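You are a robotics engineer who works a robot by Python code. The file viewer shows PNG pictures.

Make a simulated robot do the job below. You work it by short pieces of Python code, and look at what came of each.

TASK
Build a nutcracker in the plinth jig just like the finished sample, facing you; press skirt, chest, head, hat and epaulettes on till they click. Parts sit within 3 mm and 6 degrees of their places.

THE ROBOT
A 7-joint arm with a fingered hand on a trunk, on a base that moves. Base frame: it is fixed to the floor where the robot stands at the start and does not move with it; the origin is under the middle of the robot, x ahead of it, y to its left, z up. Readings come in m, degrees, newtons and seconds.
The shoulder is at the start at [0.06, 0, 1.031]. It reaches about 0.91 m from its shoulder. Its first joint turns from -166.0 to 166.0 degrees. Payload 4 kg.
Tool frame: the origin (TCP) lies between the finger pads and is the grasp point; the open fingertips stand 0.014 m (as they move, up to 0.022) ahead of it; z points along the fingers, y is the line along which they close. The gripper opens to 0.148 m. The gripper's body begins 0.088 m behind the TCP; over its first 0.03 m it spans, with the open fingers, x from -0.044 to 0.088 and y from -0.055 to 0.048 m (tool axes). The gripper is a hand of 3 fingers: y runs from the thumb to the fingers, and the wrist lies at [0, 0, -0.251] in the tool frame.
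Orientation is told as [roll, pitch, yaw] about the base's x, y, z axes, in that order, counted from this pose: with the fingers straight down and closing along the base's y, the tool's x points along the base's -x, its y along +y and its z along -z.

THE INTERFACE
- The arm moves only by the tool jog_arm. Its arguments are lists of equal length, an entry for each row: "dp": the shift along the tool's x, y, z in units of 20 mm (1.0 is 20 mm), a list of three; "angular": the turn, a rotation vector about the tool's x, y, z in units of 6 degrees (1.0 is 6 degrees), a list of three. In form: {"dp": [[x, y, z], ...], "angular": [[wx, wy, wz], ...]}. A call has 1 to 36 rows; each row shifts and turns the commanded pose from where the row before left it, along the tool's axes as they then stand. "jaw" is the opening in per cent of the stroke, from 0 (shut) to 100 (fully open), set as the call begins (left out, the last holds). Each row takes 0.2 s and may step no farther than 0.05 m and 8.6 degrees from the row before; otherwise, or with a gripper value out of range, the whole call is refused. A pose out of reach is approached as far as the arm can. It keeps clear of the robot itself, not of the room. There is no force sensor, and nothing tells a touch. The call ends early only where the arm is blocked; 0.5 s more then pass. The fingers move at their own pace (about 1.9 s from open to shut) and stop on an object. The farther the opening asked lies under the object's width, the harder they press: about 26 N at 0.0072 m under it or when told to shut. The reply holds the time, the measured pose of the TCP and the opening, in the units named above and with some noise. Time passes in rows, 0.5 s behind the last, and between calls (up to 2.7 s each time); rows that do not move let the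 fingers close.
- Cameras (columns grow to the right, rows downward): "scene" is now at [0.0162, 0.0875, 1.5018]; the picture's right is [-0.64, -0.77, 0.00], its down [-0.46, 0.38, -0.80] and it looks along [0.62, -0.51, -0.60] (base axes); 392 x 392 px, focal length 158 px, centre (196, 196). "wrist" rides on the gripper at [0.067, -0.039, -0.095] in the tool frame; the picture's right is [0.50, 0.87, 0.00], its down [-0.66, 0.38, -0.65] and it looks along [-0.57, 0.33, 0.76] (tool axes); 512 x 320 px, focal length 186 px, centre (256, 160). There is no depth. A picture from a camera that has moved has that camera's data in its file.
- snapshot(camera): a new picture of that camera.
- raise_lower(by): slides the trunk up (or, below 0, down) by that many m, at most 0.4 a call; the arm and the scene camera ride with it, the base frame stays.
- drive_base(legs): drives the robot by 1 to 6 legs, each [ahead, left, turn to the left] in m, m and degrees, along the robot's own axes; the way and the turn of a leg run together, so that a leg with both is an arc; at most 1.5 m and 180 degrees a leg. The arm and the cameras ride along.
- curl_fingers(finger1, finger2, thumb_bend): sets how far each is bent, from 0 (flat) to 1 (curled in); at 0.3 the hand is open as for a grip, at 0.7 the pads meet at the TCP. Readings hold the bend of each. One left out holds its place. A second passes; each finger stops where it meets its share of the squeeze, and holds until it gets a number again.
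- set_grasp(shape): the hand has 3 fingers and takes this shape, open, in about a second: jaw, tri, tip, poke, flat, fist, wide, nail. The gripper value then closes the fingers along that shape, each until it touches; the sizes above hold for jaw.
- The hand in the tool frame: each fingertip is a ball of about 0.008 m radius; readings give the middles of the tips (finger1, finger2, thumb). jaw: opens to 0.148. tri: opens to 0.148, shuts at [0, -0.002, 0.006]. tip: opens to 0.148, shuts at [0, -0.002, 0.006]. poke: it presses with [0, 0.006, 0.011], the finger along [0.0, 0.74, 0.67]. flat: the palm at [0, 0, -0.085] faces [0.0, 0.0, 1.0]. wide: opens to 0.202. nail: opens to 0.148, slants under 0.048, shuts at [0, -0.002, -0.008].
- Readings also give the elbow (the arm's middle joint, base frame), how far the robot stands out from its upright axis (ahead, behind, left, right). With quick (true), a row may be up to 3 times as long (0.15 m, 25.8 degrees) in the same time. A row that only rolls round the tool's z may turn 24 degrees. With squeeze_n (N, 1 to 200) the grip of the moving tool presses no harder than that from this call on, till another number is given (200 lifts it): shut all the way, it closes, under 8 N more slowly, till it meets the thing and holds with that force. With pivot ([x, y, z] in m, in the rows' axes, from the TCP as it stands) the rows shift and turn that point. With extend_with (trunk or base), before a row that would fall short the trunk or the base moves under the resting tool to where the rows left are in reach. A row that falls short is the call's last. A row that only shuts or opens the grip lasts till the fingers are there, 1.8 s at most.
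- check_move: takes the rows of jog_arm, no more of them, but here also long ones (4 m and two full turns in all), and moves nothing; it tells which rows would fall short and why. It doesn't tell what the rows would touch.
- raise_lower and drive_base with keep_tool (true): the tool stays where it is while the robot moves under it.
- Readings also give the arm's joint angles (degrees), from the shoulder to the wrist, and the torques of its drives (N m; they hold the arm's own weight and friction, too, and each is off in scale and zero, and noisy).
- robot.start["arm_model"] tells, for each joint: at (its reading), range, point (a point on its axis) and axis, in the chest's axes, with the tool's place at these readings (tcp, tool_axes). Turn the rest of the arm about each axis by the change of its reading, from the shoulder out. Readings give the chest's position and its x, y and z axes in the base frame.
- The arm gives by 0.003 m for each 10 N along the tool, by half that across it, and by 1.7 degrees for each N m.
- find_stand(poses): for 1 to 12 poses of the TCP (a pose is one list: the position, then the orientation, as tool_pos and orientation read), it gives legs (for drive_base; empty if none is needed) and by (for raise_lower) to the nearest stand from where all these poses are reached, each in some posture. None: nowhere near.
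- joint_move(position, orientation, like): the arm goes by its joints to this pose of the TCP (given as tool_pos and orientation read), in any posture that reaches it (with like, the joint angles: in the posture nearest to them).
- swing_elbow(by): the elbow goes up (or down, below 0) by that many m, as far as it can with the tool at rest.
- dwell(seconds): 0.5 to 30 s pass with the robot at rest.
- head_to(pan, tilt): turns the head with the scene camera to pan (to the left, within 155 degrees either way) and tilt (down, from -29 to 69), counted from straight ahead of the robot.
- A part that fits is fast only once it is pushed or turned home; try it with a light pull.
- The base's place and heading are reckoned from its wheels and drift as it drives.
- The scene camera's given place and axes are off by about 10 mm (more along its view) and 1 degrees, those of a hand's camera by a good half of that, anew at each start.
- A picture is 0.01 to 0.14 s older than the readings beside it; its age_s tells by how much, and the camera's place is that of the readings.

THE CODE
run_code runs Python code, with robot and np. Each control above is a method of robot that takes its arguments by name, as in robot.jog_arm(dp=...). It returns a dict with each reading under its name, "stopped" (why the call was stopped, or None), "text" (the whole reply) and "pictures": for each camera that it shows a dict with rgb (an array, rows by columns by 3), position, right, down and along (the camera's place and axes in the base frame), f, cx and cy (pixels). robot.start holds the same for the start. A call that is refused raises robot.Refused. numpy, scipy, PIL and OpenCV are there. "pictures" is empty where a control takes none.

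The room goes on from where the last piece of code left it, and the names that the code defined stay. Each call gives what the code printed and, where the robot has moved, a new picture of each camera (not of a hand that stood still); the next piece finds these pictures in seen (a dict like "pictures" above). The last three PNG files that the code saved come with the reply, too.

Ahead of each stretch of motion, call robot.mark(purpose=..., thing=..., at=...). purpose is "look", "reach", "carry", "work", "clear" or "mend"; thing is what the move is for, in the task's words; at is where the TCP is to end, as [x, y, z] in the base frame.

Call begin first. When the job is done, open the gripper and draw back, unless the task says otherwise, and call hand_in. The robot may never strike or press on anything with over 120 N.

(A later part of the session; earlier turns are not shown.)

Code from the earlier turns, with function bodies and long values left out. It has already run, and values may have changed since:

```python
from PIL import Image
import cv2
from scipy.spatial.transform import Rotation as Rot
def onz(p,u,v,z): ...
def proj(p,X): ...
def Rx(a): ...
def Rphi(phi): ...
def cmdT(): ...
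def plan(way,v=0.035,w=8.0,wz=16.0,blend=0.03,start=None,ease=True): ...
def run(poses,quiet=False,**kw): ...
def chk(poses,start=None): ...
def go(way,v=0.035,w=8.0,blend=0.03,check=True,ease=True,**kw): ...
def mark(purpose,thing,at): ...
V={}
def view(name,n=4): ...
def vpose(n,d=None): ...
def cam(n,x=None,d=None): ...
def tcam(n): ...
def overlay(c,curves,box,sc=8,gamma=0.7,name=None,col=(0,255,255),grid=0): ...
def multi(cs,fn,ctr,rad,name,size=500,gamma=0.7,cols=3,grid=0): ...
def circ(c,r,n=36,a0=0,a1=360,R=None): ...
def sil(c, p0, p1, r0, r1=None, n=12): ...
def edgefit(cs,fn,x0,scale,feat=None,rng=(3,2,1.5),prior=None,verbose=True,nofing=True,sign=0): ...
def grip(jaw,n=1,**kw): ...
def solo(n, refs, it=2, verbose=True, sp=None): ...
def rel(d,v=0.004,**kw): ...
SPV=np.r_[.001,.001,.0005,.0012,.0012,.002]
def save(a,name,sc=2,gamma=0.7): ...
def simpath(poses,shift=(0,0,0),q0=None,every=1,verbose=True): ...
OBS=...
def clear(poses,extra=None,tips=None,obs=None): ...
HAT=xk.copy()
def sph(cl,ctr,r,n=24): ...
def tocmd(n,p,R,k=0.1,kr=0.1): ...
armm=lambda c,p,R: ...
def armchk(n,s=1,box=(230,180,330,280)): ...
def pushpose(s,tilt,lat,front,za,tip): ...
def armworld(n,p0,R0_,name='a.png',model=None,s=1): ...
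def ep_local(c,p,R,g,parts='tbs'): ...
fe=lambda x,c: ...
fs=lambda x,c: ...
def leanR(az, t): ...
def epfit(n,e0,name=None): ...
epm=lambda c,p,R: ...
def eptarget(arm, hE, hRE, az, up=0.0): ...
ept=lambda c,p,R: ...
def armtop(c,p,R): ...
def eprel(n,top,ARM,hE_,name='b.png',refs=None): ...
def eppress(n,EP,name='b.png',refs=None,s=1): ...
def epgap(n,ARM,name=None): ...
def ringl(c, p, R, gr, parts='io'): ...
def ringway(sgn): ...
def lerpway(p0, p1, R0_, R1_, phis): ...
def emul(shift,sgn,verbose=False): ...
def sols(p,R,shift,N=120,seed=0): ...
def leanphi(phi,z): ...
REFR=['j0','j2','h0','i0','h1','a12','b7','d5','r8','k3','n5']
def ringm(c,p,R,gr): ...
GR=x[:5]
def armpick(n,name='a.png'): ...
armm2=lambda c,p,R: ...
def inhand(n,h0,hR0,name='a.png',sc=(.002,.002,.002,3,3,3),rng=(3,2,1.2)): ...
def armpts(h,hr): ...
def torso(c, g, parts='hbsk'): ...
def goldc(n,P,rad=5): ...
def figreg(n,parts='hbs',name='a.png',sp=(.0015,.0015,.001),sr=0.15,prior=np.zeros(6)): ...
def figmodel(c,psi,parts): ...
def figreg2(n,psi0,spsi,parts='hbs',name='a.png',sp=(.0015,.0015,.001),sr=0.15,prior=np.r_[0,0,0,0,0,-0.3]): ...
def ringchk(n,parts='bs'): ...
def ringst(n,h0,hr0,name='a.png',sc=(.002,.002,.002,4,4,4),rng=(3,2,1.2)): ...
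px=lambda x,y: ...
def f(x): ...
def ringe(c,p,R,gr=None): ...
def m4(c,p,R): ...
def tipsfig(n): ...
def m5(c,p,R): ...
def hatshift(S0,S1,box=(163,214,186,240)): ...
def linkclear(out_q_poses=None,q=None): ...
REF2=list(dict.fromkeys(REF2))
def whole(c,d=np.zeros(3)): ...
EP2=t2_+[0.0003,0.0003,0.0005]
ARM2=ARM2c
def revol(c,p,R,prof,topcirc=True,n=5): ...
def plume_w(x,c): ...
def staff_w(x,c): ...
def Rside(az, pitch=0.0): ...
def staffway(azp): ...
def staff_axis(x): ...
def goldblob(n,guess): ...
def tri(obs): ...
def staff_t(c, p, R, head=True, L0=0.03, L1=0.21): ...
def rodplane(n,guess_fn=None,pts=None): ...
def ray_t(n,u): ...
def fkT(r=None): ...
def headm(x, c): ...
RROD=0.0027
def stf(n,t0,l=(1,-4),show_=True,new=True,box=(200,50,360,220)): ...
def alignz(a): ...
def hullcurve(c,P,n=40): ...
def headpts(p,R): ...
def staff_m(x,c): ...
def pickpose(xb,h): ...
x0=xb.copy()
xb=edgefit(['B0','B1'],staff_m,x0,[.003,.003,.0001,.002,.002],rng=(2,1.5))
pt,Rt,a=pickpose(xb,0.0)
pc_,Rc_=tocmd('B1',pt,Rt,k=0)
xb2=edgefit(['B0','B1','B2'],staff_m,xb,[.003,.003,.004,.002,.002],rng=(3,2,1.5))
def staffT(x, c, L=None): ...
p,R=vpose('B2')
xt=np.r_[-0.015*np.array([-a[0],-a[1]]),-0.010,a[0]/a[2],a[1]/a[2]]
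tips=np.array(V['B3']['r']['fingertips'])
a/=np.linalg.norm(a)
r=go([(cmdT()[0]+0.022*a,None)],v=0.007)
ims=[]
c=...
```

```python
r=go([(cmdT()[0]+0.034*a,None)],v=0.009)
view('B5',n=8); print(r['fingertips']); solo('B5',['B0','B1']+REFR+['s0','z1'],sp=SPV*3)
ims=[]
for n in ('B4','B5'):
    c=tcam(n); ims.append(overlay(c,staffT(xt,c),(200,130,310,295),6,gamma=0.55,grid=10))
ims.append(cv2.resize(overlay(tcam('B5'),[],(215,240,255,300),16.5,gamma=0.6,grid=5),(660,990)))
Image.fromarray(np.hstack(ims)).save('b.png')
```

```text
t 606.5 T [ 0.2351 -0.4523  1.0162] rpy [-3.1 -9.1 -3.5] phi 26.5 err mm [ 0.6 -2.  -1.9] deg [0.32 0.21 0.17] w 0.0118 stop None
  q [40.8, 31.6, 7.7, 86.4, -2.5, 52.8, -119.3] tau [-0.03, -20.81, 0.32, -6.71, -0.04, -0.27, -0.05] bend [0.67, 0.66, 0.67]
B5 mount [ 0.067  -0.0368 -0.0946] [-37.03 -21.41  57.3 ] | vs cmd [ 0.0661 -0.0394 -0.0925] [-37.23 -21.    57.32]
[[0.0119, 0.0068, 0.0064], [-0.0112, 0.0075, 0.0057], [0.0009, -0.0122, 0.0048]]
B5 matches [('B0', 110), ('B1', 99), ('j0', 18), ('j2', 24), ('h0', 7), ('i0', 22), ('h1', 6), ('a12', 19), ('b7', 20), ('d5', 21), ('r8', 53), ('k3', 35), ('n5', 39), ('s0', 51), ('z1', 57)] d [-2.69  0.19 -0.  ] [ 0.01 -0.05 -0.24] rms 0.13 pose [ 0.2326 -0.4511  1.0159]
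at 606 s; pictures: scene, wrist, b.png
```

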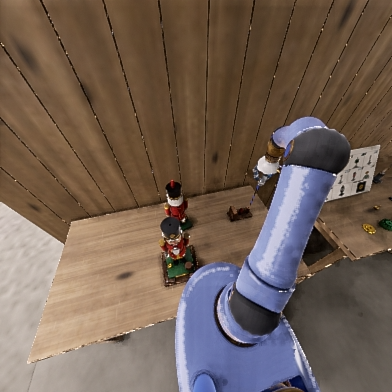

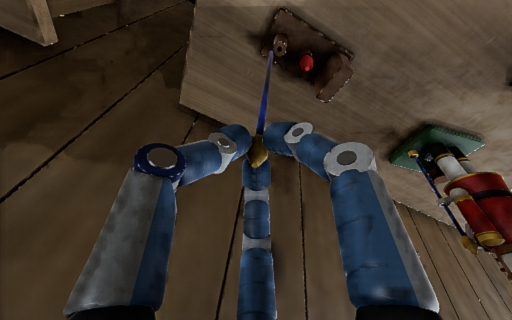

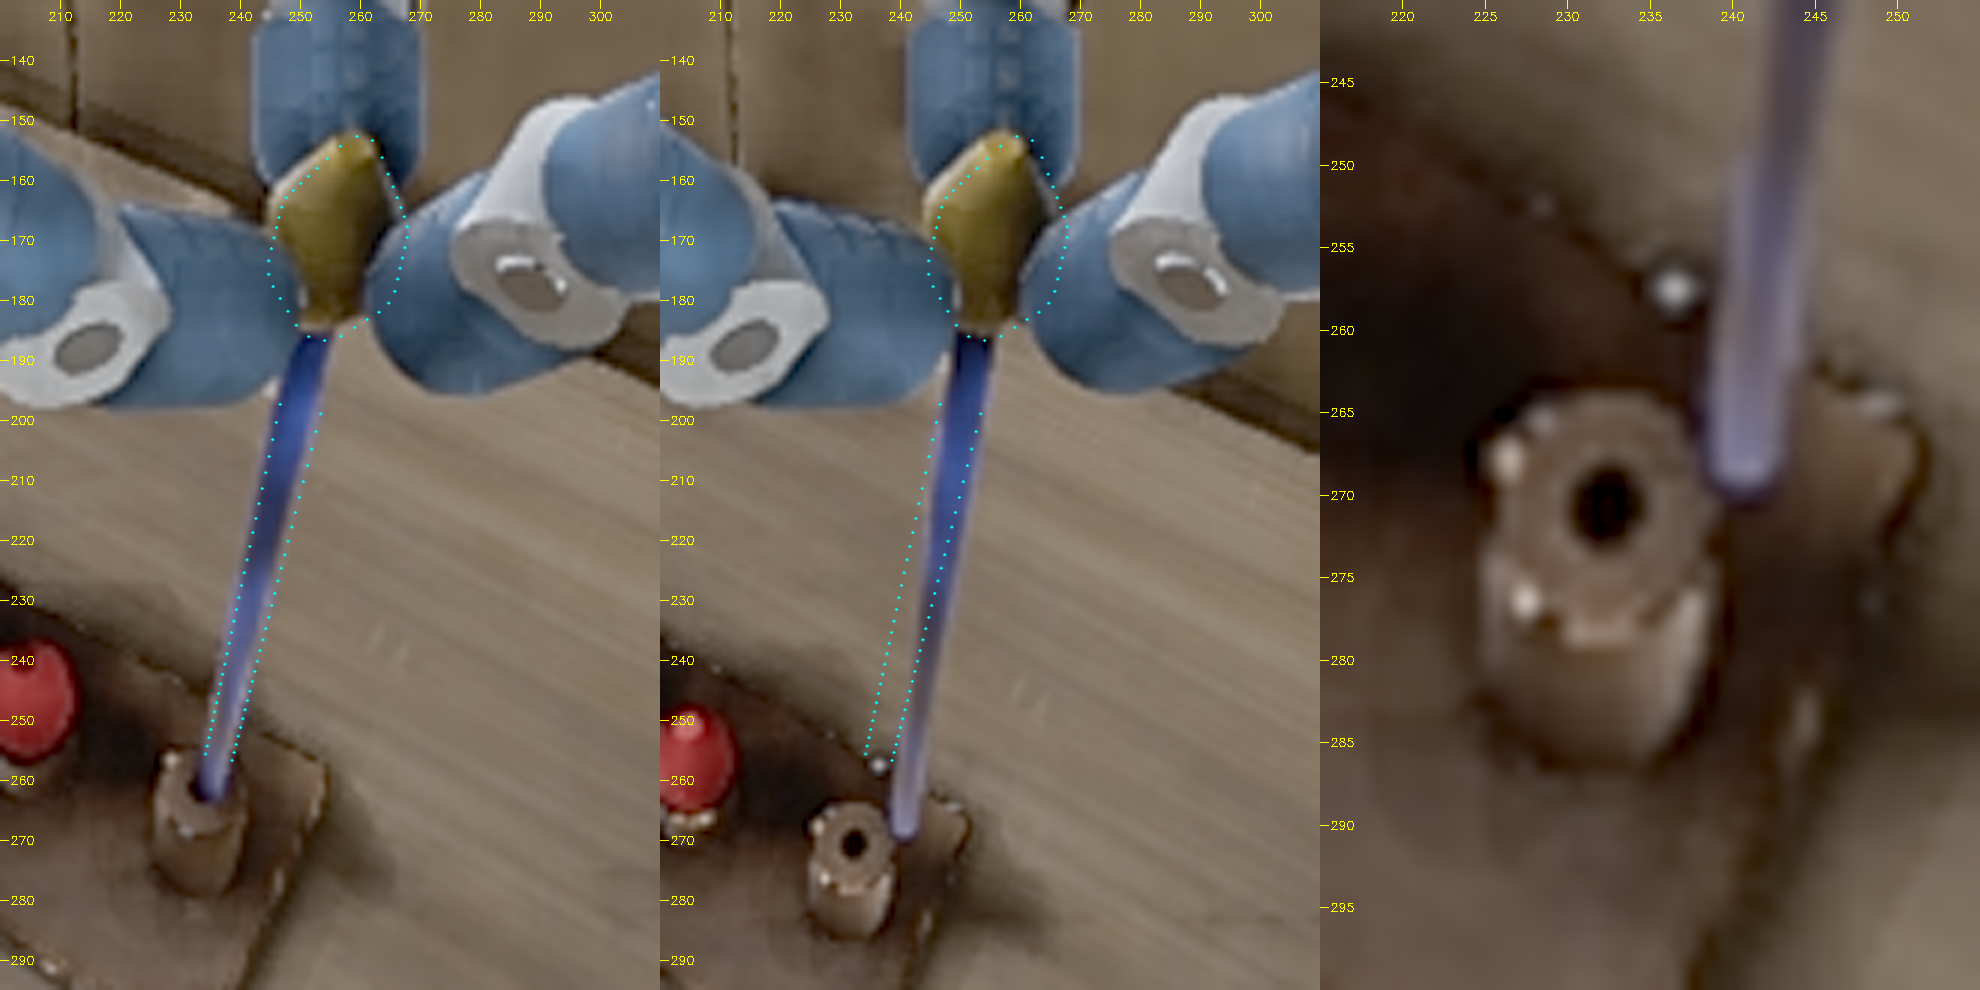

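```python
LS=0.217
def staffpose(n,utip,utop=(257.3,153.6),ztop=-0.0107):
    P,d=ray_t(n,utop); T=P+d*(ztop-P[2])/d[2]
    P,d=ray_t(n,utip); b=(T-P)@d; s=b+np.sqrt(b*b-((T-P)@(T-P)-LS**2)); B=P+d*s
    return T,B
Tt,Bt=staffpose('B5',(240.6,268.3)); at=(Tt-Bt)/LS
print(Tt*1e3,Bt*1e3,'tilt',np.degrees(np.arccos(-at[2])),'az',np.degrees(np.arctan2(-at[1],-at[0])),'at z=6',(Tt+(Bt-Tt)*(0.006-Tt[2])/(Bt[2]-Tt[2]))*1e3)
def handfor(tip,up=(0,0,1),phi=1.):
    R=Rphi(phi); up=np.array(up,float)/np.linalg.norm(up); a=R@((Tt-Bt)/LS); v_=np.cross(a,up); n=np.linalg.norm(v_)
    R=Rot.from_rotvec(v_/max(n,1e-9)*np.arctan2(n,a@up)).as_matrix()@R
    return np.array(tip)-R@Bt,R
pe,Re=handfor([0.012,0.066,0.928]); print(pe,Re[:,2],np.degrees(np.arctan2(-Re[1,2],-Re[0,2])))
way=[handfor([0.205,-0.425,0.86],phi=22),handfor([0.11,-0.26,0.92],phi=13),handfor([-0.04,-0.06,0.935],phi=4),handfor([-0.035,0.045,0.932]),(pe,Re)]
ps=plan(way,v=0.028,blend=0.035); print(len(ps))
ex=np.array([np.r_[Tt+(Bt-Tt)*t,0.003] for t in np.linspace(0,1,15)])
OB=dict(OBS); OB.pop('staff')
clear(ps,extra=ex,obs=OB); print(chk(ps)); out=simpath(ps,every=4); linkclear(out)
```

```text
[ -2.0599   0.4606 -10.7   ] [ 27.6578  10.4429 204.0236] tilt 8.30645066515427 az 18.567393307694523 at z=6 [0.2514 1.2369 6.    ]
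[0.011  0.0654 1.1342] [ 0.0975 -0.1066 -0.9895] 132.43260669230546
26
   body (0.0275, 25, [0.021, 0.008, 0.158])
   head (0.0295, 25, [0.015, 0.006, 0.112])
   beard (0.0322, 24, [0.023, 0.009, 0.173])
   handle (0.0792, 25, [0.019, 0.008, 0.143])
   sample (0.1848, 13, [0.019, 0.008, 0.143])
   sample top (0.1845, 13, [-0.036, 0.024, -0.035])
   hat (0.0285, 25, [0.011, 0.005, 0.081])
   arm1 (0.0797, 18, [0.021, 0.008, 0.158])
   jig (0.155, 25, [0.028, 0.01, 0.204])
   wall (0.1981, 0, [-0.036, 0.024, -0.035])
   rack (0.0654, 1, [0.028, 0.01, 0.204])
   sample plume (0.1942, 13, [-0.036, 0.024, -0.035])
   arm2 (0.0289, 25, [0.023, 0.009, 0.173])
   ring (0.0191, 25, [0.028, 0.01, 0.204])
   plume (0.0413, 0, [0.028, 0.01, 0.204])
every row is in reach
0 [ 0.227 -0.444  1.03 ] [  40   29    7   89   -2   54 -118] e 0.0 elbow [-0.068 -0.264  1.391] wrist [ 0.189 -0.427  1.277]
4 [ 0.175 -0.374  1.085] [  38   13    8  102   -2   57 -108] e 0.0 elbow [-0.128 -0.207  1.433] wrist [ 0.143 -0.357  1.333]
8 [ 0.123 -0.284  1.117] [ 33  -3  11 114  -1  60 -95] e 0.0 elbow [-0.199 -0.148  1.451] wrist [ 0.093 -0.264  1.365]
12 [ 0.061 -0.196  1.131] [ 27 -18  15 125   1  65 -82] e 0.0 elbow [-0.278 -0.103  1.444] wrist [ 0.033 -0.174  1.379]
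16 [-0.004 -0.109  1.137] [ 21 -32  24 132   7  72 -67] e 0.0 elbow [-0.355 -0.078  1.416] wrist [-0.031 -0.085  1.386]
20 [-0.039 -0.013  1.14 ] [ 20 -37  40 129  16  78 -51] e 0.0 elbow [-0.38  -0.062  1.399] wrist [-0.064  0.013  1.388]
24 [0.004 0.062 1.135] [ 33 -26  62 117  16  74 -37] e 0.0 elbow [-0.315 -0.044  1.422] wrist [-0.021  0.089  1.383]
25 [0.011 0.065 1.134] [ 35 -25  65 116  15  74 -37] e 0.0 elbow [-0.306 -0.043  1.425] wrist [-0.013  0.092  1.382]
links {'hat': 0.226, 'sample top': 0.321, 'sample plume': 0.304, 'sample': 0.372, 'staff': 0.261, 'plume': 0.423}
at 606 s; pictures: scene, wrist
```

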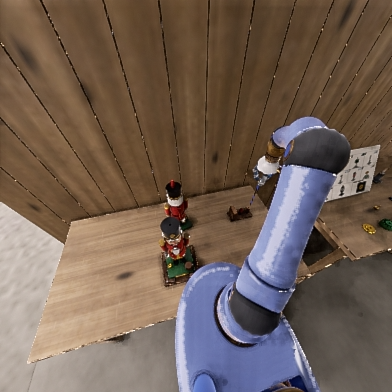

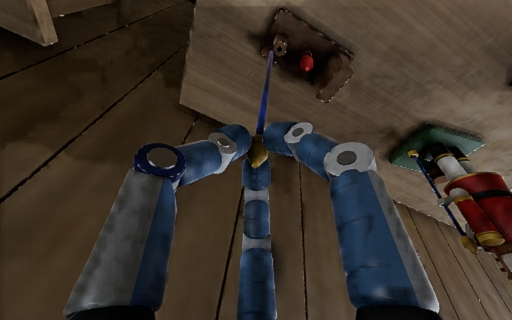

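```python
way=[handfor([0.205,-0.425,0.86],phi=22),handfor([0.11,-0.26,0.92],phi=13),handfor([-0.045,-0.06,0.935],phi=4),handfor([-0.04,0.045,0.932]),handfor([-0.003,0.068,0.928])]
ps=plan(way,v=0.028,blend=0.035); print(chk(ps))
r=run(ps); linkclear(); print(r['fingertips'])
view('B6',n=8); solo('B6',REF2,sp=SPV*3)
save(V['B6']['rgb'],'a.png',sc=3)
overlay(tcam('B6'),[np.array([Bt]),np.array([Tt])],(190,140,320,310),6,gamma=0.6,grid=10,name='b.png');
```

```text
every row is in reach
t 612.0 T [-0.0062  0.0639  1.1326] rpy [ -2.6  -7.8 -28.9] phi 1.1 err mm [-2.2 -3.6 -1.6] deg [ 0.09  0.03 -0.04] w 0.0109 stop None
  q [15.4, -17.8, 54.0, 118.0, 6.5, 72.1, -25.2] tau [0.19, 0.25, -1.2, -6.2, -0.29, 0.02, -0.01] bend [0.67, 0.67, 0.67]
links {'hat': 0.228, 'sample top': 0.346, 'sample plume': 0.332, 'sample': 0.375, 'staff': 0.493, 'plume': 0.533}
[[0.0119, 0.0068, 0.0064], [-0.0117, 0.0068, 0.0063], [-0.0006, -0.0123, 0.0055]]
B6 mount [ 0.0656 -0.0367 -0.0949] [-36.95 -21.36  57.42] | vs cmd [ 0.066  -0.0408 -0.0933] [-36.95 -21.29  57.5 ]
B6 matches [('a1', 45), ('a6', 32), ('d2', 46), ('g1', 62), ('g6', 26), ('h3', 55), ('i2', 95), ('k3', 101), ('k8', 100), ('j12', 35), ('k0', 74), ('n5', 140), ('n10', 115), ('o6', 56), ('o11', 89), ('p9', 32), ('r8', 45), ('y0', 15)] d [-0.73  0.56  0.25] [-0.01  0.08 -0.34] rms 0.1 pose [-0.0058  0.065   1.1328]
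at 612 s; pictures: scene, wrist, a.png, b.png
```

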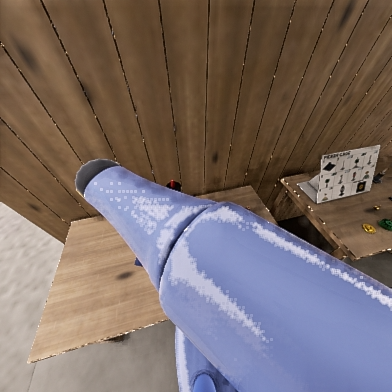

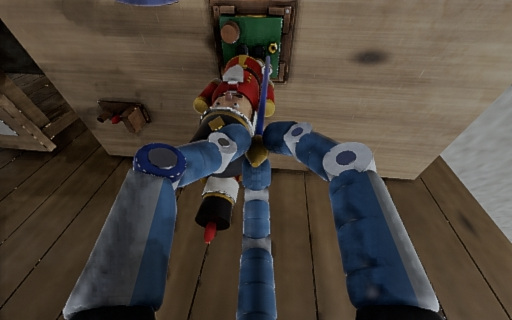

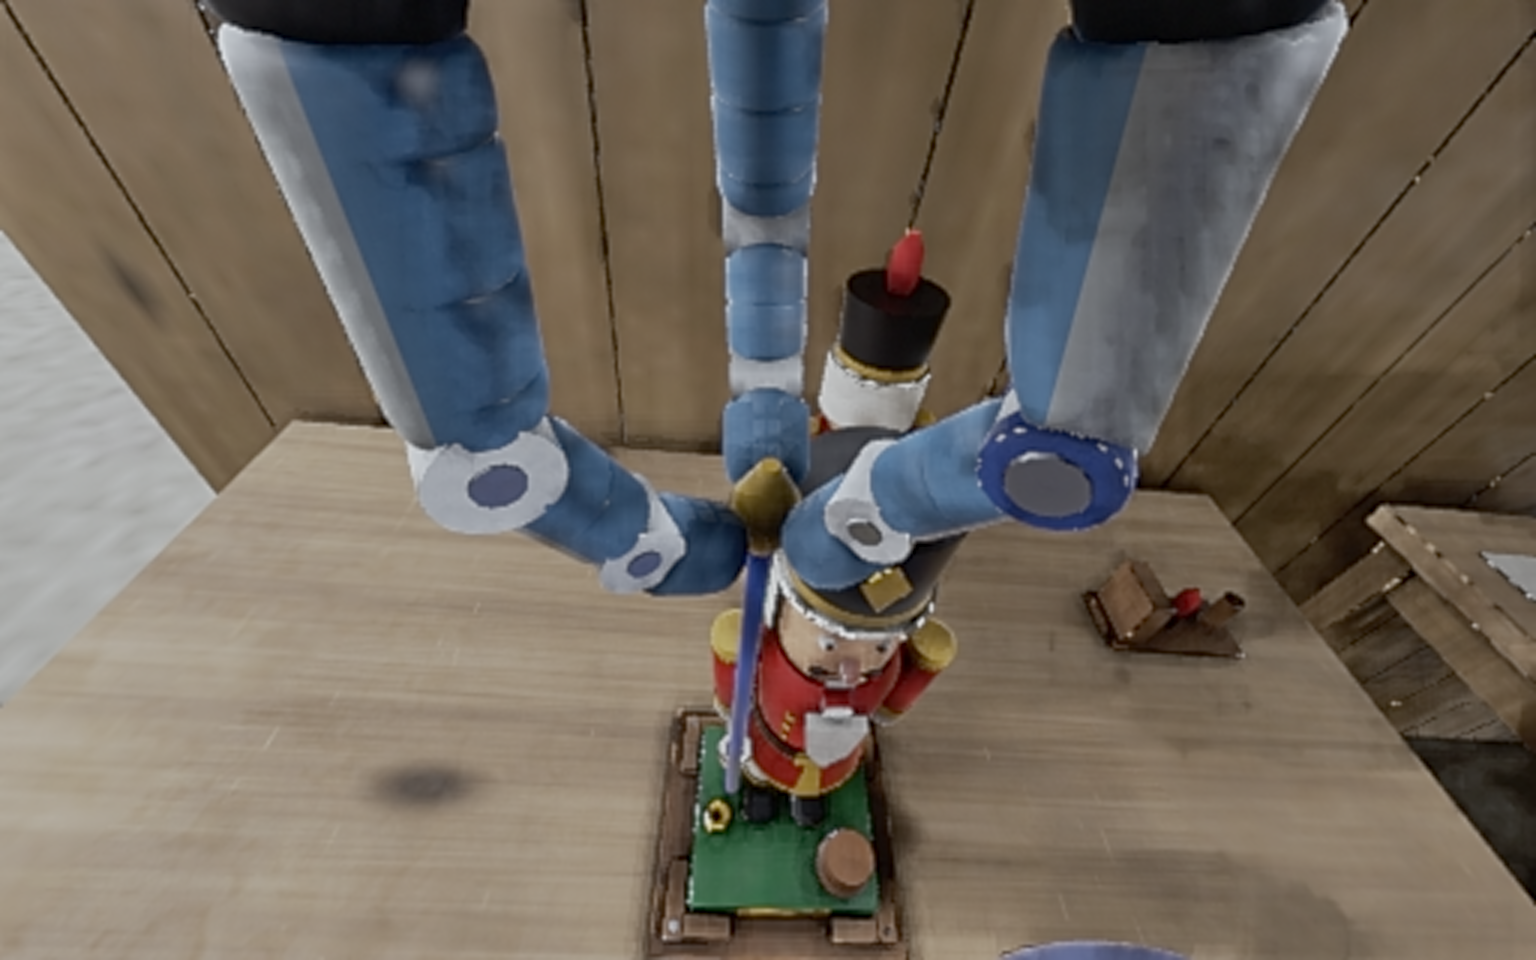

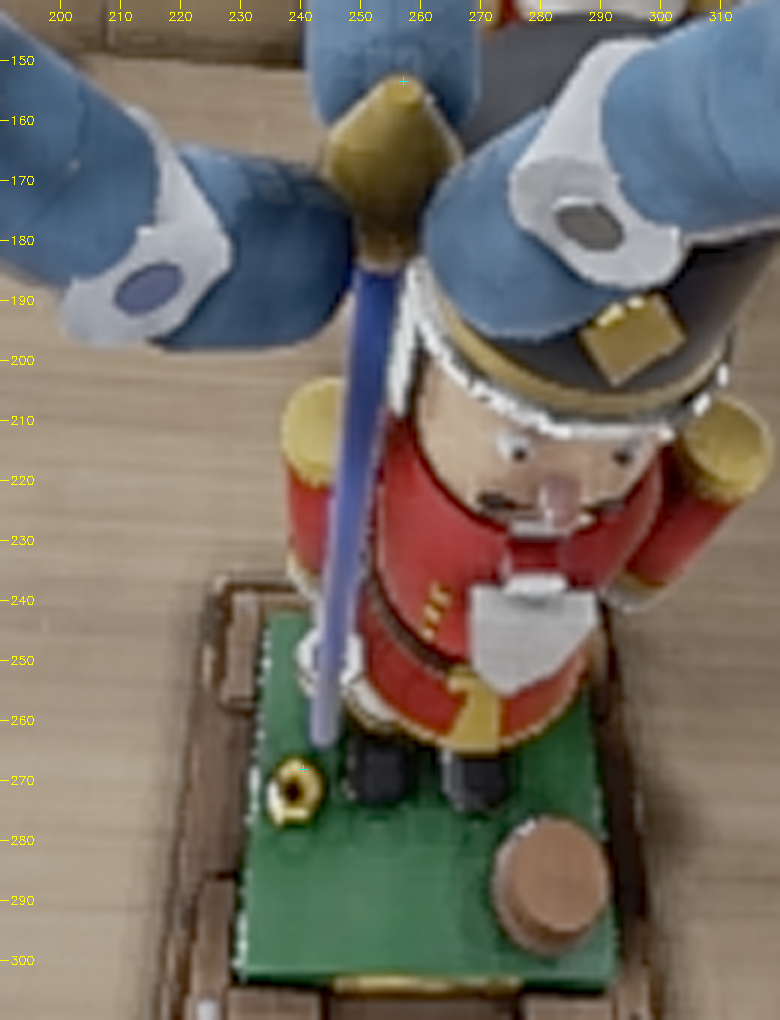

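```python
def rodline(n,v0=196,v1=258,u0=252,u1=244):
    a=V[n]['rgb'].astype(float); f=(a[...,2]-(a[...,0]+a[...,1])/2)/(a.sum(2)/3+20); pts=[]
    for v in range(v0,v1):
        uc=u0+(u1-u0)*(v-v0)/(v1-v0); us=np.arange(int(uc)-5,int(uc)+6); w=np.clip(f[v,us]-0.08,0,None)
        if w.sum()>0.1: pts.append((v+.5,(w*(us+.5)).sum()/w.sum(),w.sum()))
    pts=np.array(pts); k=np.polyfit(pts[:,0],pts[:,1],1); res=pts[:,1]-np.polyval(k,pts[:,0]); ok=np.abs(res)<max(0.4,1.5*res.std()); k=np.polyfit(pts[ok,0],pts[ok,1],1)
    return k
k=rodline('B6'); print(k,np.polyval(k,[155,262.5]))
ims=[]
for n in ('B3','B5','B6'):
    ims.append(overlay(tcam(n),[],(238,146,274,192),14,gamma=0.6,grid=5))
Image.fromarray(np.hstack(ims)).save('a.png')
c=cam('B6')
Ra=ARM2[1]; pa=ARM2[0]
cur=ringm(c,pa,Ra,GR)+[circ([0.0285,0.0648,0.7865],0.0036,12,0,330),circ([0.0285,0.0648,0.7865],0.0075,20,0,342)]
overlay(c,cur,(222,232,266,284),18,gamma=0.8,grid=5,name='b.png')
print('ring',pa+Ra@[0,-GR[0],GR[2]],pa+Ra@[0,-GR[0],GR[1]])
```

```text
[ -0.1308 277.8323] [257.559  243.4984]
ring [0.0307 0.0605 0.9046] [0.0308 0.0603 0.896 ]
at 612 s; pictures: a.png, b.png
```

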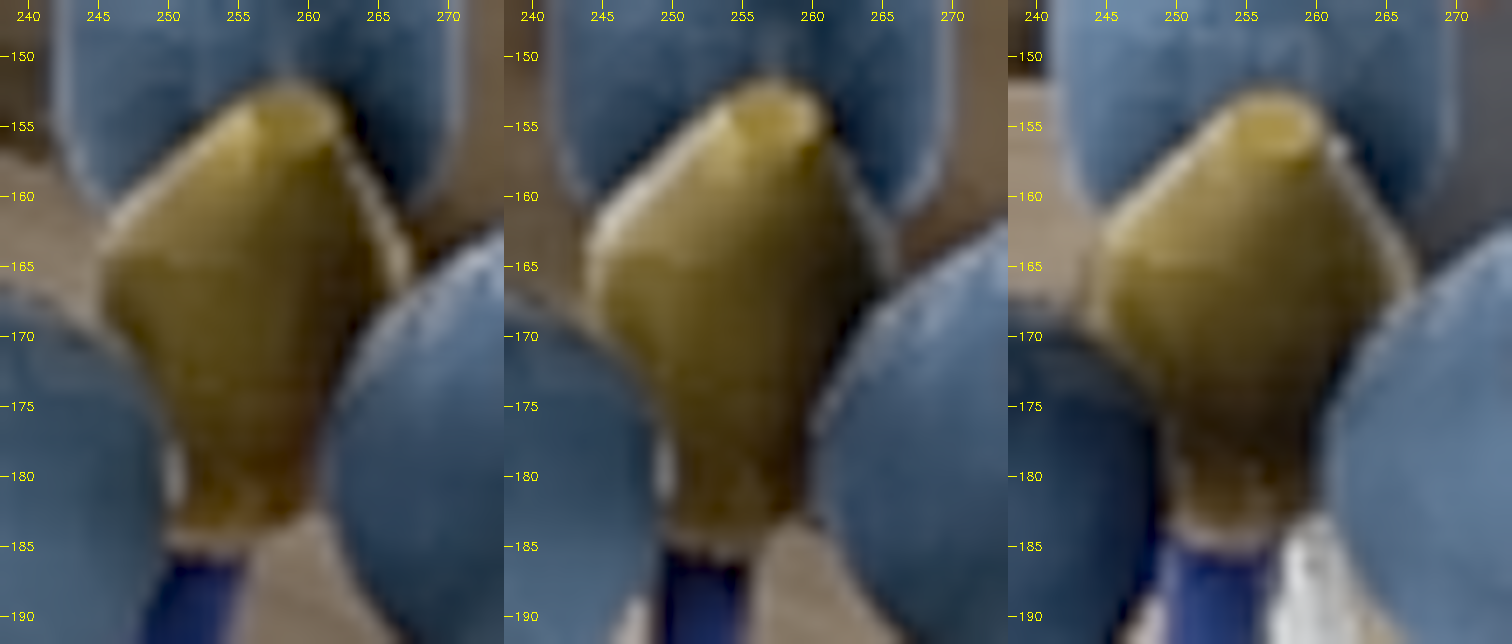

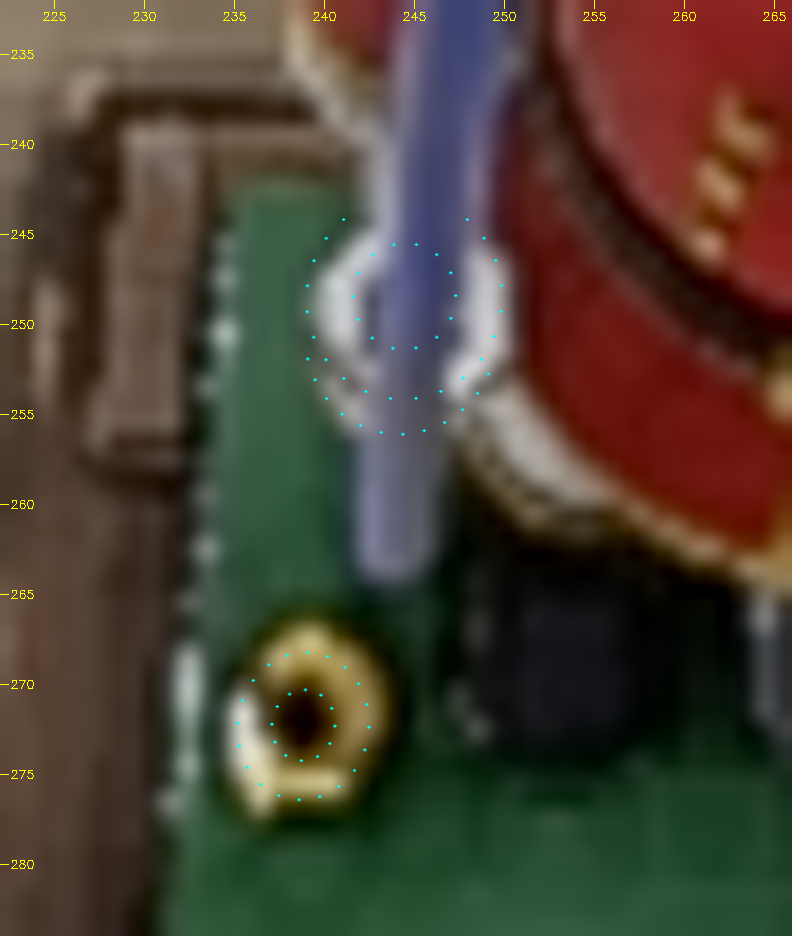

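```python
Tt,Bt=staffpose('B6',(243.6,262.5),(256.8,155.0),-0.0105)
def tiltinfo():
    at=(Tt-Bt)/LS; print('top',np.round(Tt*1e3,1),'tip',np.round(Bt*1e3,1),'tilt',round(np.degrees(np.arccos(-at[2])),2),'az',round(np.degrees(np.arctan2(-at[1],-at[0])),1))
tiltinfo(); p,R=vpose('B6'); print('tip world',p+R@Bt,'top world',p+R@Tt)
c=cam('B6'); RC=onz(c,(244.9,249.6),0.9046); SC=onz(c,(238.9,272.0),0.7865); print(RC,SC)
UP=(RC+[0,0.0014,-0.004]-SC); UP/=np.linalg.norm(UP); print(np.degrees(UP))
Bt0=Bt.copy()
Bt=Bt0.copy(); Bt[:2]=Tt[:2]+(Bt0[:2]-Tt[:2])*np.exp(-0.05*1.8)
pt,Rt=handfor(RC+[0,0.0003,0.009],UP,phi=3)
pc_,Rc_=tocmd('B6',pt,Rt,k=0.3); print(pt,pc_)
mark('carry','staff',[0.029,0.060,0.998])
r=go([(pc_+[-0.008,0.002,0.005],Rc_),(pc_,Rc_)],v=0.009,blend=0.006)
view('B7',n=8); solo('B7',['B6']+REF2,sp=SPV*3)
c=cam('B7'); p,R=vpose('B7')
cur=[circ(RC,0.0046,12,0,330),circ(RC,0.0089,20,0,342),circ(SC,0.0036,12,0,330),np.array([p+R@Bt]),np.array([p+R@Bt0])]
overlay(c,cur,(222,240,266,296),17,gamma=0.9,grid=5,name='b.png');
```

```text
top [ -1.    0.2 -10.5] tip [ 19.1  10.9 205.3] tilt 6.03 az 27.8
tip world [0.0025 0.0619 0.9265] top world [-0.0058  0.0658  1.1433]
Traceback (most recent call last):
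  File "code385", line 5, in <module>
    c=cam('B6'); RC=onz(c,(244.9,249.6),0.9046); SC=onz(c,(238.9,272.0),0.7865); print(RC,SC)
                    ~~~^^^^^^^^^^^^^^^^^^^^^^^^
TypeError: onz() missing 1 required positional argument: 'z'
at 612 s; pictures: none, as the robot has not moved
```

```python
c=cam('B6'); RC=onz(c,244.9,249.6,0.9046); SC=onz(c,238.9,272.0,0.7865); print(RC,SC)
assert np.linalg.norm(RC-[0.029,0.060,0.9046])<0.003
UP=(RC+[0,0.0014,-0.004]-SC); UP/=np.linalg.norm(UP); print(np.degrees(UP))
Bt0=Bt.copy()
Bt=Bt0.copy(); Bt[:2]=Tt[:2]+(Bt0[:2]-Tt[:2])*np.exp(-0.05*1.8)
pt,Rt=handfor(RC+[0,0.0003,0.009],UP,phi=3)
pc_,Rc_=tocmd('B6',pt,Rt,k=0.3); print(pt,pc_)
mark('carry','staff',[0.029,0.060,0.998])
r=go([(pc_+[-0.008,0.002,0.005],Rc_),(pc_,Rc_)],v=0.009,blend=0.006)
view('B7',n=8); solo('B7',['B6']+REF2,sp=SPV*3)
c=cam('B7'); p,R=vpose('B7')
cur=[circ(RC,0.0046,12,0,330),circ(RC,0.0089,20,0,342),circ(SC,0.0036,12,0,330),np.array([p+R@Bt]),np.array([p+R@Bt0])]
overlay(c,cur,(222,240,266,296),17,gamma=0.9,grid=5,name='b.png');
```

```text
[0.0289 0.0597 0.9046] [0.029  0.0648 0.7865]
[-0.0519 -1.825  57.2667]
[0.0283 0.0529 1.1197] [0.0296 0.0546 1.1207]
t 613.5 T [0.0297 0.051  1.1188] rpy [ -0.9  -4.5 -26.9] phi 3.1 err mm [ 0.1 -3.7 -1.9] deg [-0.1  -0.28 -0.19] w 0.0109 stop None
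  q [16.7, -11.4, 51.0, 117.8, 4.8, 68.2, -30.6] tau [-0.19, -3.5, -0.78, -6.54, -0.16, -0.07, -0.01] bend [0.67, 0.67, 0.67]
B7 mount [ 0.0683 -0.0374 -0.0956] [-36.93 -21.3   57.35] | vs cmd [ 0.0673 -0.0403 -0.0932] [-37.07 -21.62  57.46]
B7 matches [('B6', 167), ('a1', 49), ('a6', 33), ('d2', 56), ('g1', 61), ('g6', 35), ('h3', 58), ('i2', 114), ('k3', 126), ('k8', 117), ('j12', 52), ('k0', 72), ('n5', 161), ('n10', 124), ('o6', 76), ('o11', 105), ('p9', 33), ('r8', 48), ('y0', 14)] d [-0.39  0.69  0.58] [-0.01  0.03 -0.27] rms 0.09 pose [0.029  0.0526 1.1196]
at 614 s; pictures: scene, wrist, b.png
```

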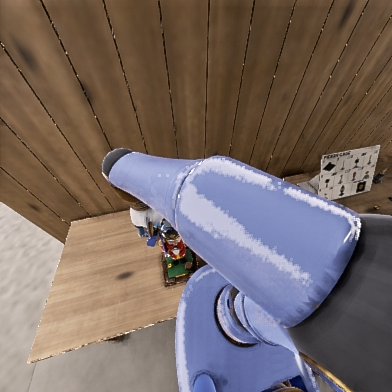

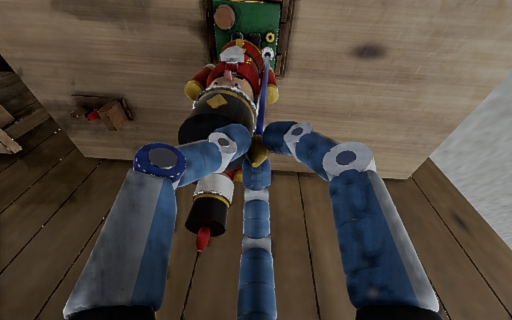

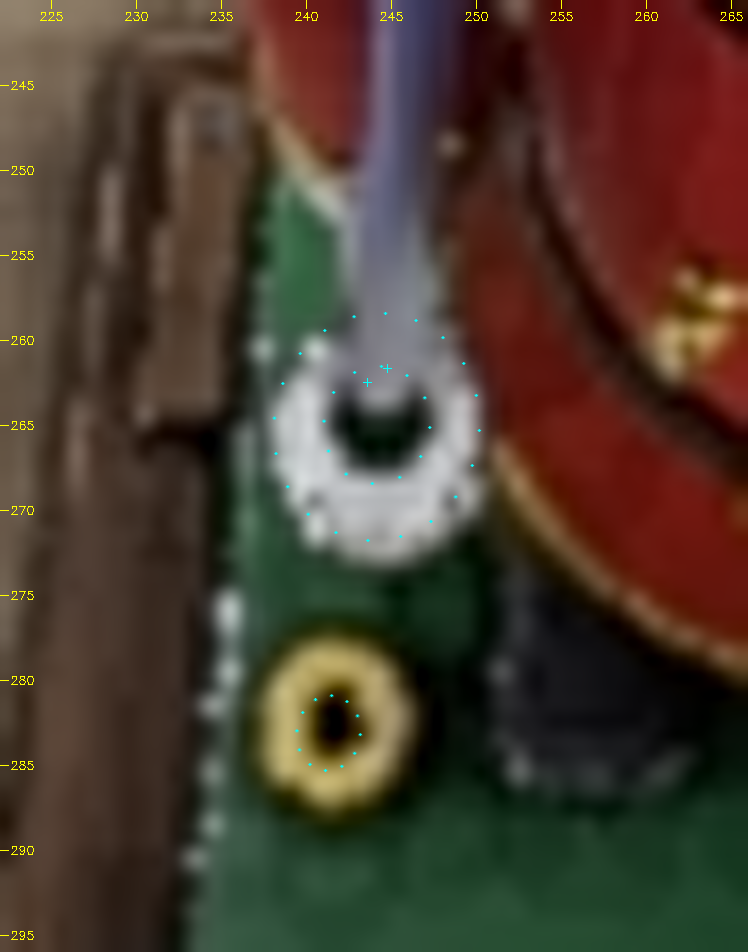

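```python
k=rodline('B7',196,250,252,245); print(k,np.polyval(k,[155,261.9]))
Tt,Bt=staffpose('B7',(244.2,261.9),(256.8,155.0),-0.0105); tiltinfo()
p,R=vpose('B7'); print('tip world',p+R@Bt,'top world',p+R@Tt)
c=cam('B7'); RC=onz(c,244.25,264.5,0.9046); print(RC,onz(c,241.5,282.4,0.7865),onz(c,241.6,282.6,0.7865))
ims=[overlay(c,[],(234,252,256,276),36,gamma=1.3,grid=2),overlay(c,[],(231,271,253,295),36,gamma=0.8,grid=2)]
Image.fromarray(np.hstack(ims)).save('b.png')
```

```text
[ -0.1258 276.8839] [257.3874 243.9412]
top [ -1.    0.2 -10.5] tip [ 18.   10.6 205.4] tilt 5.73 az 28.4
tip world [0.0306 0.0599 0.9132] top world [0.0294 0.0528 1.1301]
[0.0295 0.0597 0.9046] [0.0302 0.0645 0.7865] [0.0299 0.0643 0.7865]
at 614 s; pictures: b.png
```

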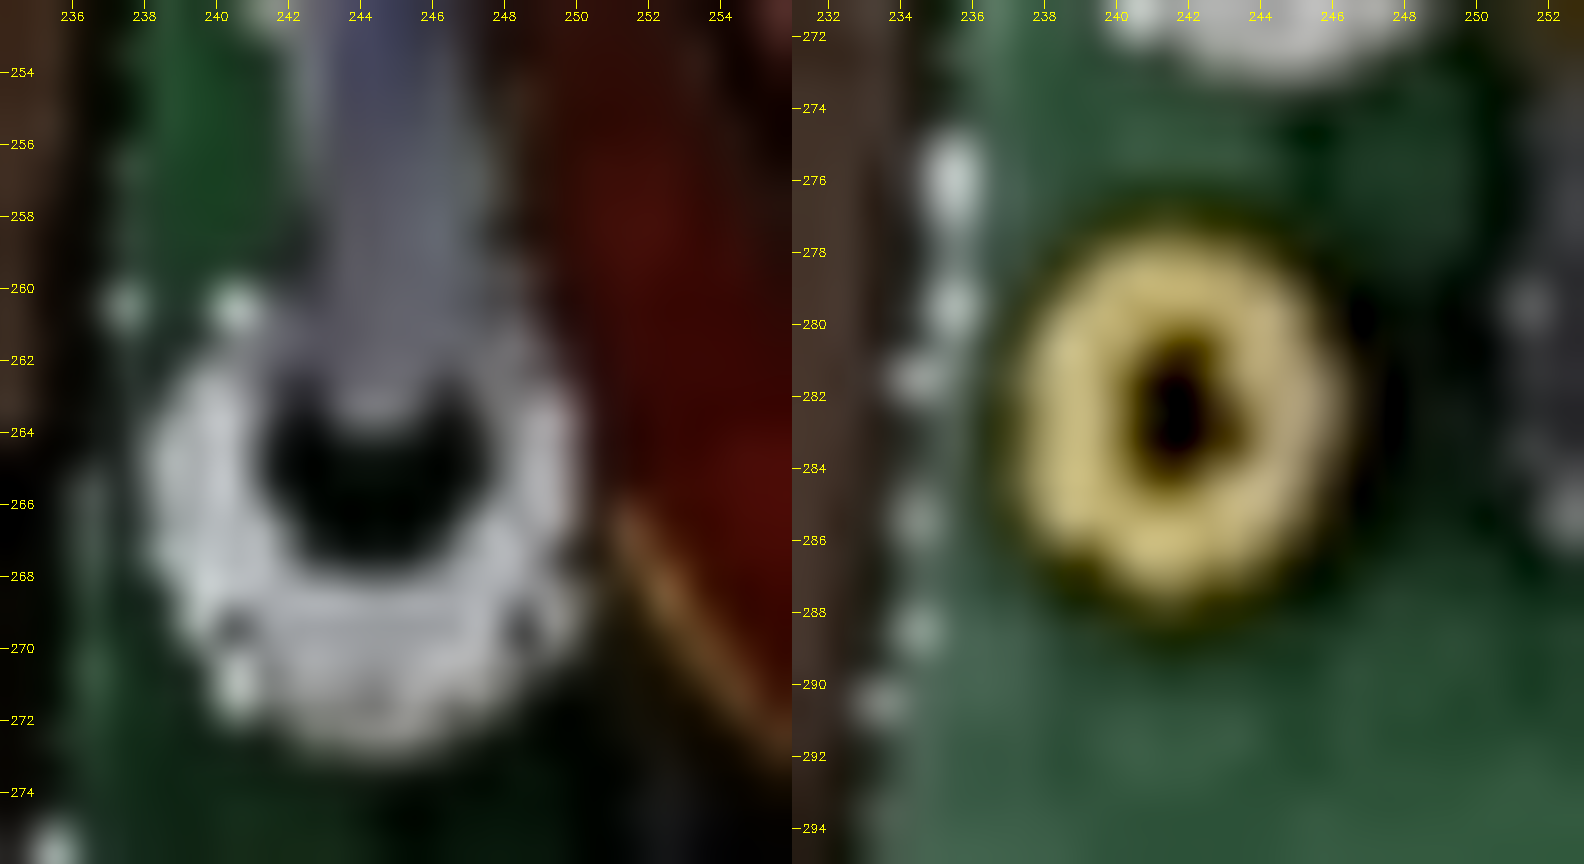

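```python
def finehand(rho=0.0145):
    P=[]; d=rho-0.0145
    for az in (30,150,270):
        u=np.array([np.cos(np.radians(az)),np.sin(np.radians(az)),0]); t=np.array([-u[1],u[0],0]); Z=np.array([0,0,1.])
        def add(r_,z,tt,rad):
            for s in (-1,1): P.append(np.r_[u*r_+Z*z+s*tt*t,rad])
        for s in np.linspace(0,1,6): add(rho+(0.0265+d*0.8-rho)*s,0.006-0.025*s,0.0025+0.001*s,0.0078)
        for s in np.linspace(0,1,6): add(0.0265+d*0.8+(0.0205-d*0.3)*s,-0.019-0.026*s,0.002,0.0085)
        for a in np.radians(np.arange(0,360,45)):
            add(0.0265+d*0.8+0.006*np.cos(a),-0.019+0.006*np.sin(a),0.0105,0.001); add(0.047+d*0.5+0.008*np.cos(a),-0.045+0.008*np.sin(a),0.0115,0.001)
        for s in np.linspace(0,1,8):
            z=-0.053-0.032*s; r0=0.043-0.0055*s
            add(r0,z,0.0115,0.001); add(r0+0.01,z,0.0115,0.001); add(r0-0.002,z,0.003,0.008)
    for a in np.radians(np.arange(0,360,10)):
        for r_,z in ((0.02,-0.085),(0.03,-0.085),(0.04,-0.0855),(0.048,-0.088),(0.049,-0.11)): P.append([r_*np.cos(a),r_*np.sin(a),z,0.0])
    return np.array(P)
def dcone(P,c,r0,r1,z0,z1):
    rr=np.linalg.norm(P[:,:2]-c,axis=1); z=P[:,2]; rz=r0+(r1-r0)*np.clip((z-z0)/(z1-z0),0,1)
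    dr=rr-rz; dz=np.maximum(z0-z,z-z1)
    return np.where((dr>0)&(dz>0),np.hypot(dr,dz),np.maximum(dr,dz))
FO={'hat':(HAT[:2],0.0297,0.0337,1.0348,1.0823),'hair':(HAT[:2],0.033,0.033,0.98,1.036),'ep':(EP2[:2],0.0118,0.0122,0.95,0.9787),'cap':(EP2[:2],0.007,0.007,0.97,0.9824)}
def fineclear(p,R,rho=0.0145):
    H=finehand(rho); P=H[:,:3]@R.T+p; o={}
    for k,v in FO.items():
        d=dcone(P,*v)-H[:,3]; j=d.argmin(); o[k]=(round(float(d[j]*1e3),1),int(H[j,2]*1e3))
    return o
def viaring(ztip,head_xy,rxy,phi):
    # staff through the point rxy at ring height, head (201 mm above the tip) over head_xy
    r_=np.r_[rxy,0.9003]; h=np.r_[head_xy,ztip+0.2005]; up=(h-r_)/np.linalg.norm(h-r_); tip=r_+up*(ztip-0.9003)/up[2]
    return handfor(tip,up,phi)+(tip,)
RXY=np.array([0.0292,0.0602])
Bt0=Bt.copy()
for zt,hxy,rxy,phi,dt in ((0.899,(0.0275,0.0545),RXY,4,1),(0.892,(0.020,0.060),RXY,8,1.5),(0.880,(0.017,0.0625),RXY,10,2),(0.86,(0.017,0.0625),RXY,10,2.5),(0.84,(0.019,0.062),RXY,10,4),(0.82,(0.024,0.060),RXY+[-0.0005,0.0005],8,5),(0.805,(0.027,0.0585),RXY+[-0.0007,0.0009],7,6),(0.793,(0.0277,0.0581),RXY+[-0.0007,0.0009],7,8),(0.787,(0.0277,0.0581),RXY+[-0.0007,0.0009],7,9)):
    Bt=Bt0.copy(); Bt[:2]=Tt[:2]+(Bt0[:2]-Tt[:2])*np.exp(-0.04*dt)
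    p,R,tip=viaring(zt,hxy,rxy,phi); print(np.round(tip,4),np.round(p,4),fineclear(p,R))
Bt=Bt0
```

```text
[0.0292 0.0602 0.899 ] [0.027  0.0538 1.1053] {'hat': (10.7, 6), 'hair': (56.4, 6), 'ep': (113.6, 6), 'cap': (110.3, 6)}
[0.0296 0.0602 0.892 ] [0.0193 0.0594 1.0981] {'hat': (10.0, 6), 'hair': (51.2, 6), 'ep': (107.4, 6), 'cap': (104.4, 6)}
[0.0306 0.0599 0.88  ] [0.0162 0.062  1.0858] {'hat': (9.9, 6), 'hair': (40.9, 6), 'ep': (95.8, 6), 'cap': (93.0, 6)}
[0.0323 0.0596 0.86  ] [0.0162 0.062  1.0656] {'hat': (8.4, -13), 'hair': (23.5, 6), 'ep': (76.0, 6), 'cap': (73.4, 6)}
[0.0336 0.0594 0.84  ] [0.0182 0.0615 1.0456] {'hat': (8.5, -14), 'hair': (10.1, 6), 'ep': (55.8, 6), 'cap': (53.5, 6)}
[0.0318 0.0612 0.82  ] [0.0233 0.0595 1.0259] {'hat': (5.1, -45), 'hair': (4.0, -9), 'ep': (35.1, 6), 'cap': (32.8, 6)}
[0.0299 0.0635 0.805 ] [0.0264 0.0579 1.011 ] {'hat': (2.9, -66), 'hair': (0.4, -13), 'ep': (19.6, 6), 'cap': (17.4, 6)}
[0.0294 0.0646 0.793 ] [0.0271 0.0575 0.9988] {'hat': (1.4, -80), 'hair': (-0.2, -13), 'ep': (7.5, 6), 'cap': (6.5, 6)}
[0.0295 0.065  0.787 ] [0.0271 0.0575 0.9928] {'hat': (-3.6, -85), 'hair': (-0.3, -13), 'ep': (1.8, 6), 'cap': (2.6, 6)}
at 614 s; pictures: none, as the robot has not moved
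```

```python
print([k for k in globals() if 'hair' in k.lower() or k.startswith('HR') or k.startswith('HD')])
ims=[]
for n in ('B6','B7'):
    c=cam(n); cur=[circ([*HAT[:2],z],0.033,60,0,354) for z in (1.034,0.995)]
    ims.append(overlay(c,cur,(240,170,330,250),10,gamma=0.8,grid=10))
Image.fromarray(np.hstack(ims)).save('b.png')
ims=[]
for n in ('y6','z0','x7'):
    c=cam(n); cur=[circ([*HAT[:2],z],0.033,60,0,354) for z in (1.034,0.995)]
    u=proj(c,[*HAT[:2],1.02]); print(n,u,c['position'])
multi(['y6','y8','x7'],lambda c:[circ([*HAT[:2],z],0.033,60,0,354) for z in (1.034,0.995)],[*HAT[:2],1.015],0.06,'a.png',size=650)
```

```text
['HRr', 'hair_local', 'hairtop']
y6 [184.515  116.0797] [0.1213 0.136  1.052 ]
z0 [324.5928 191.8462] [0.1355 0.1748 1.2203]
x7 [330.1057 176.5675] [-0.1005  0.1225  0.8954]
at 614 s; pictures: b.png, a.png
```

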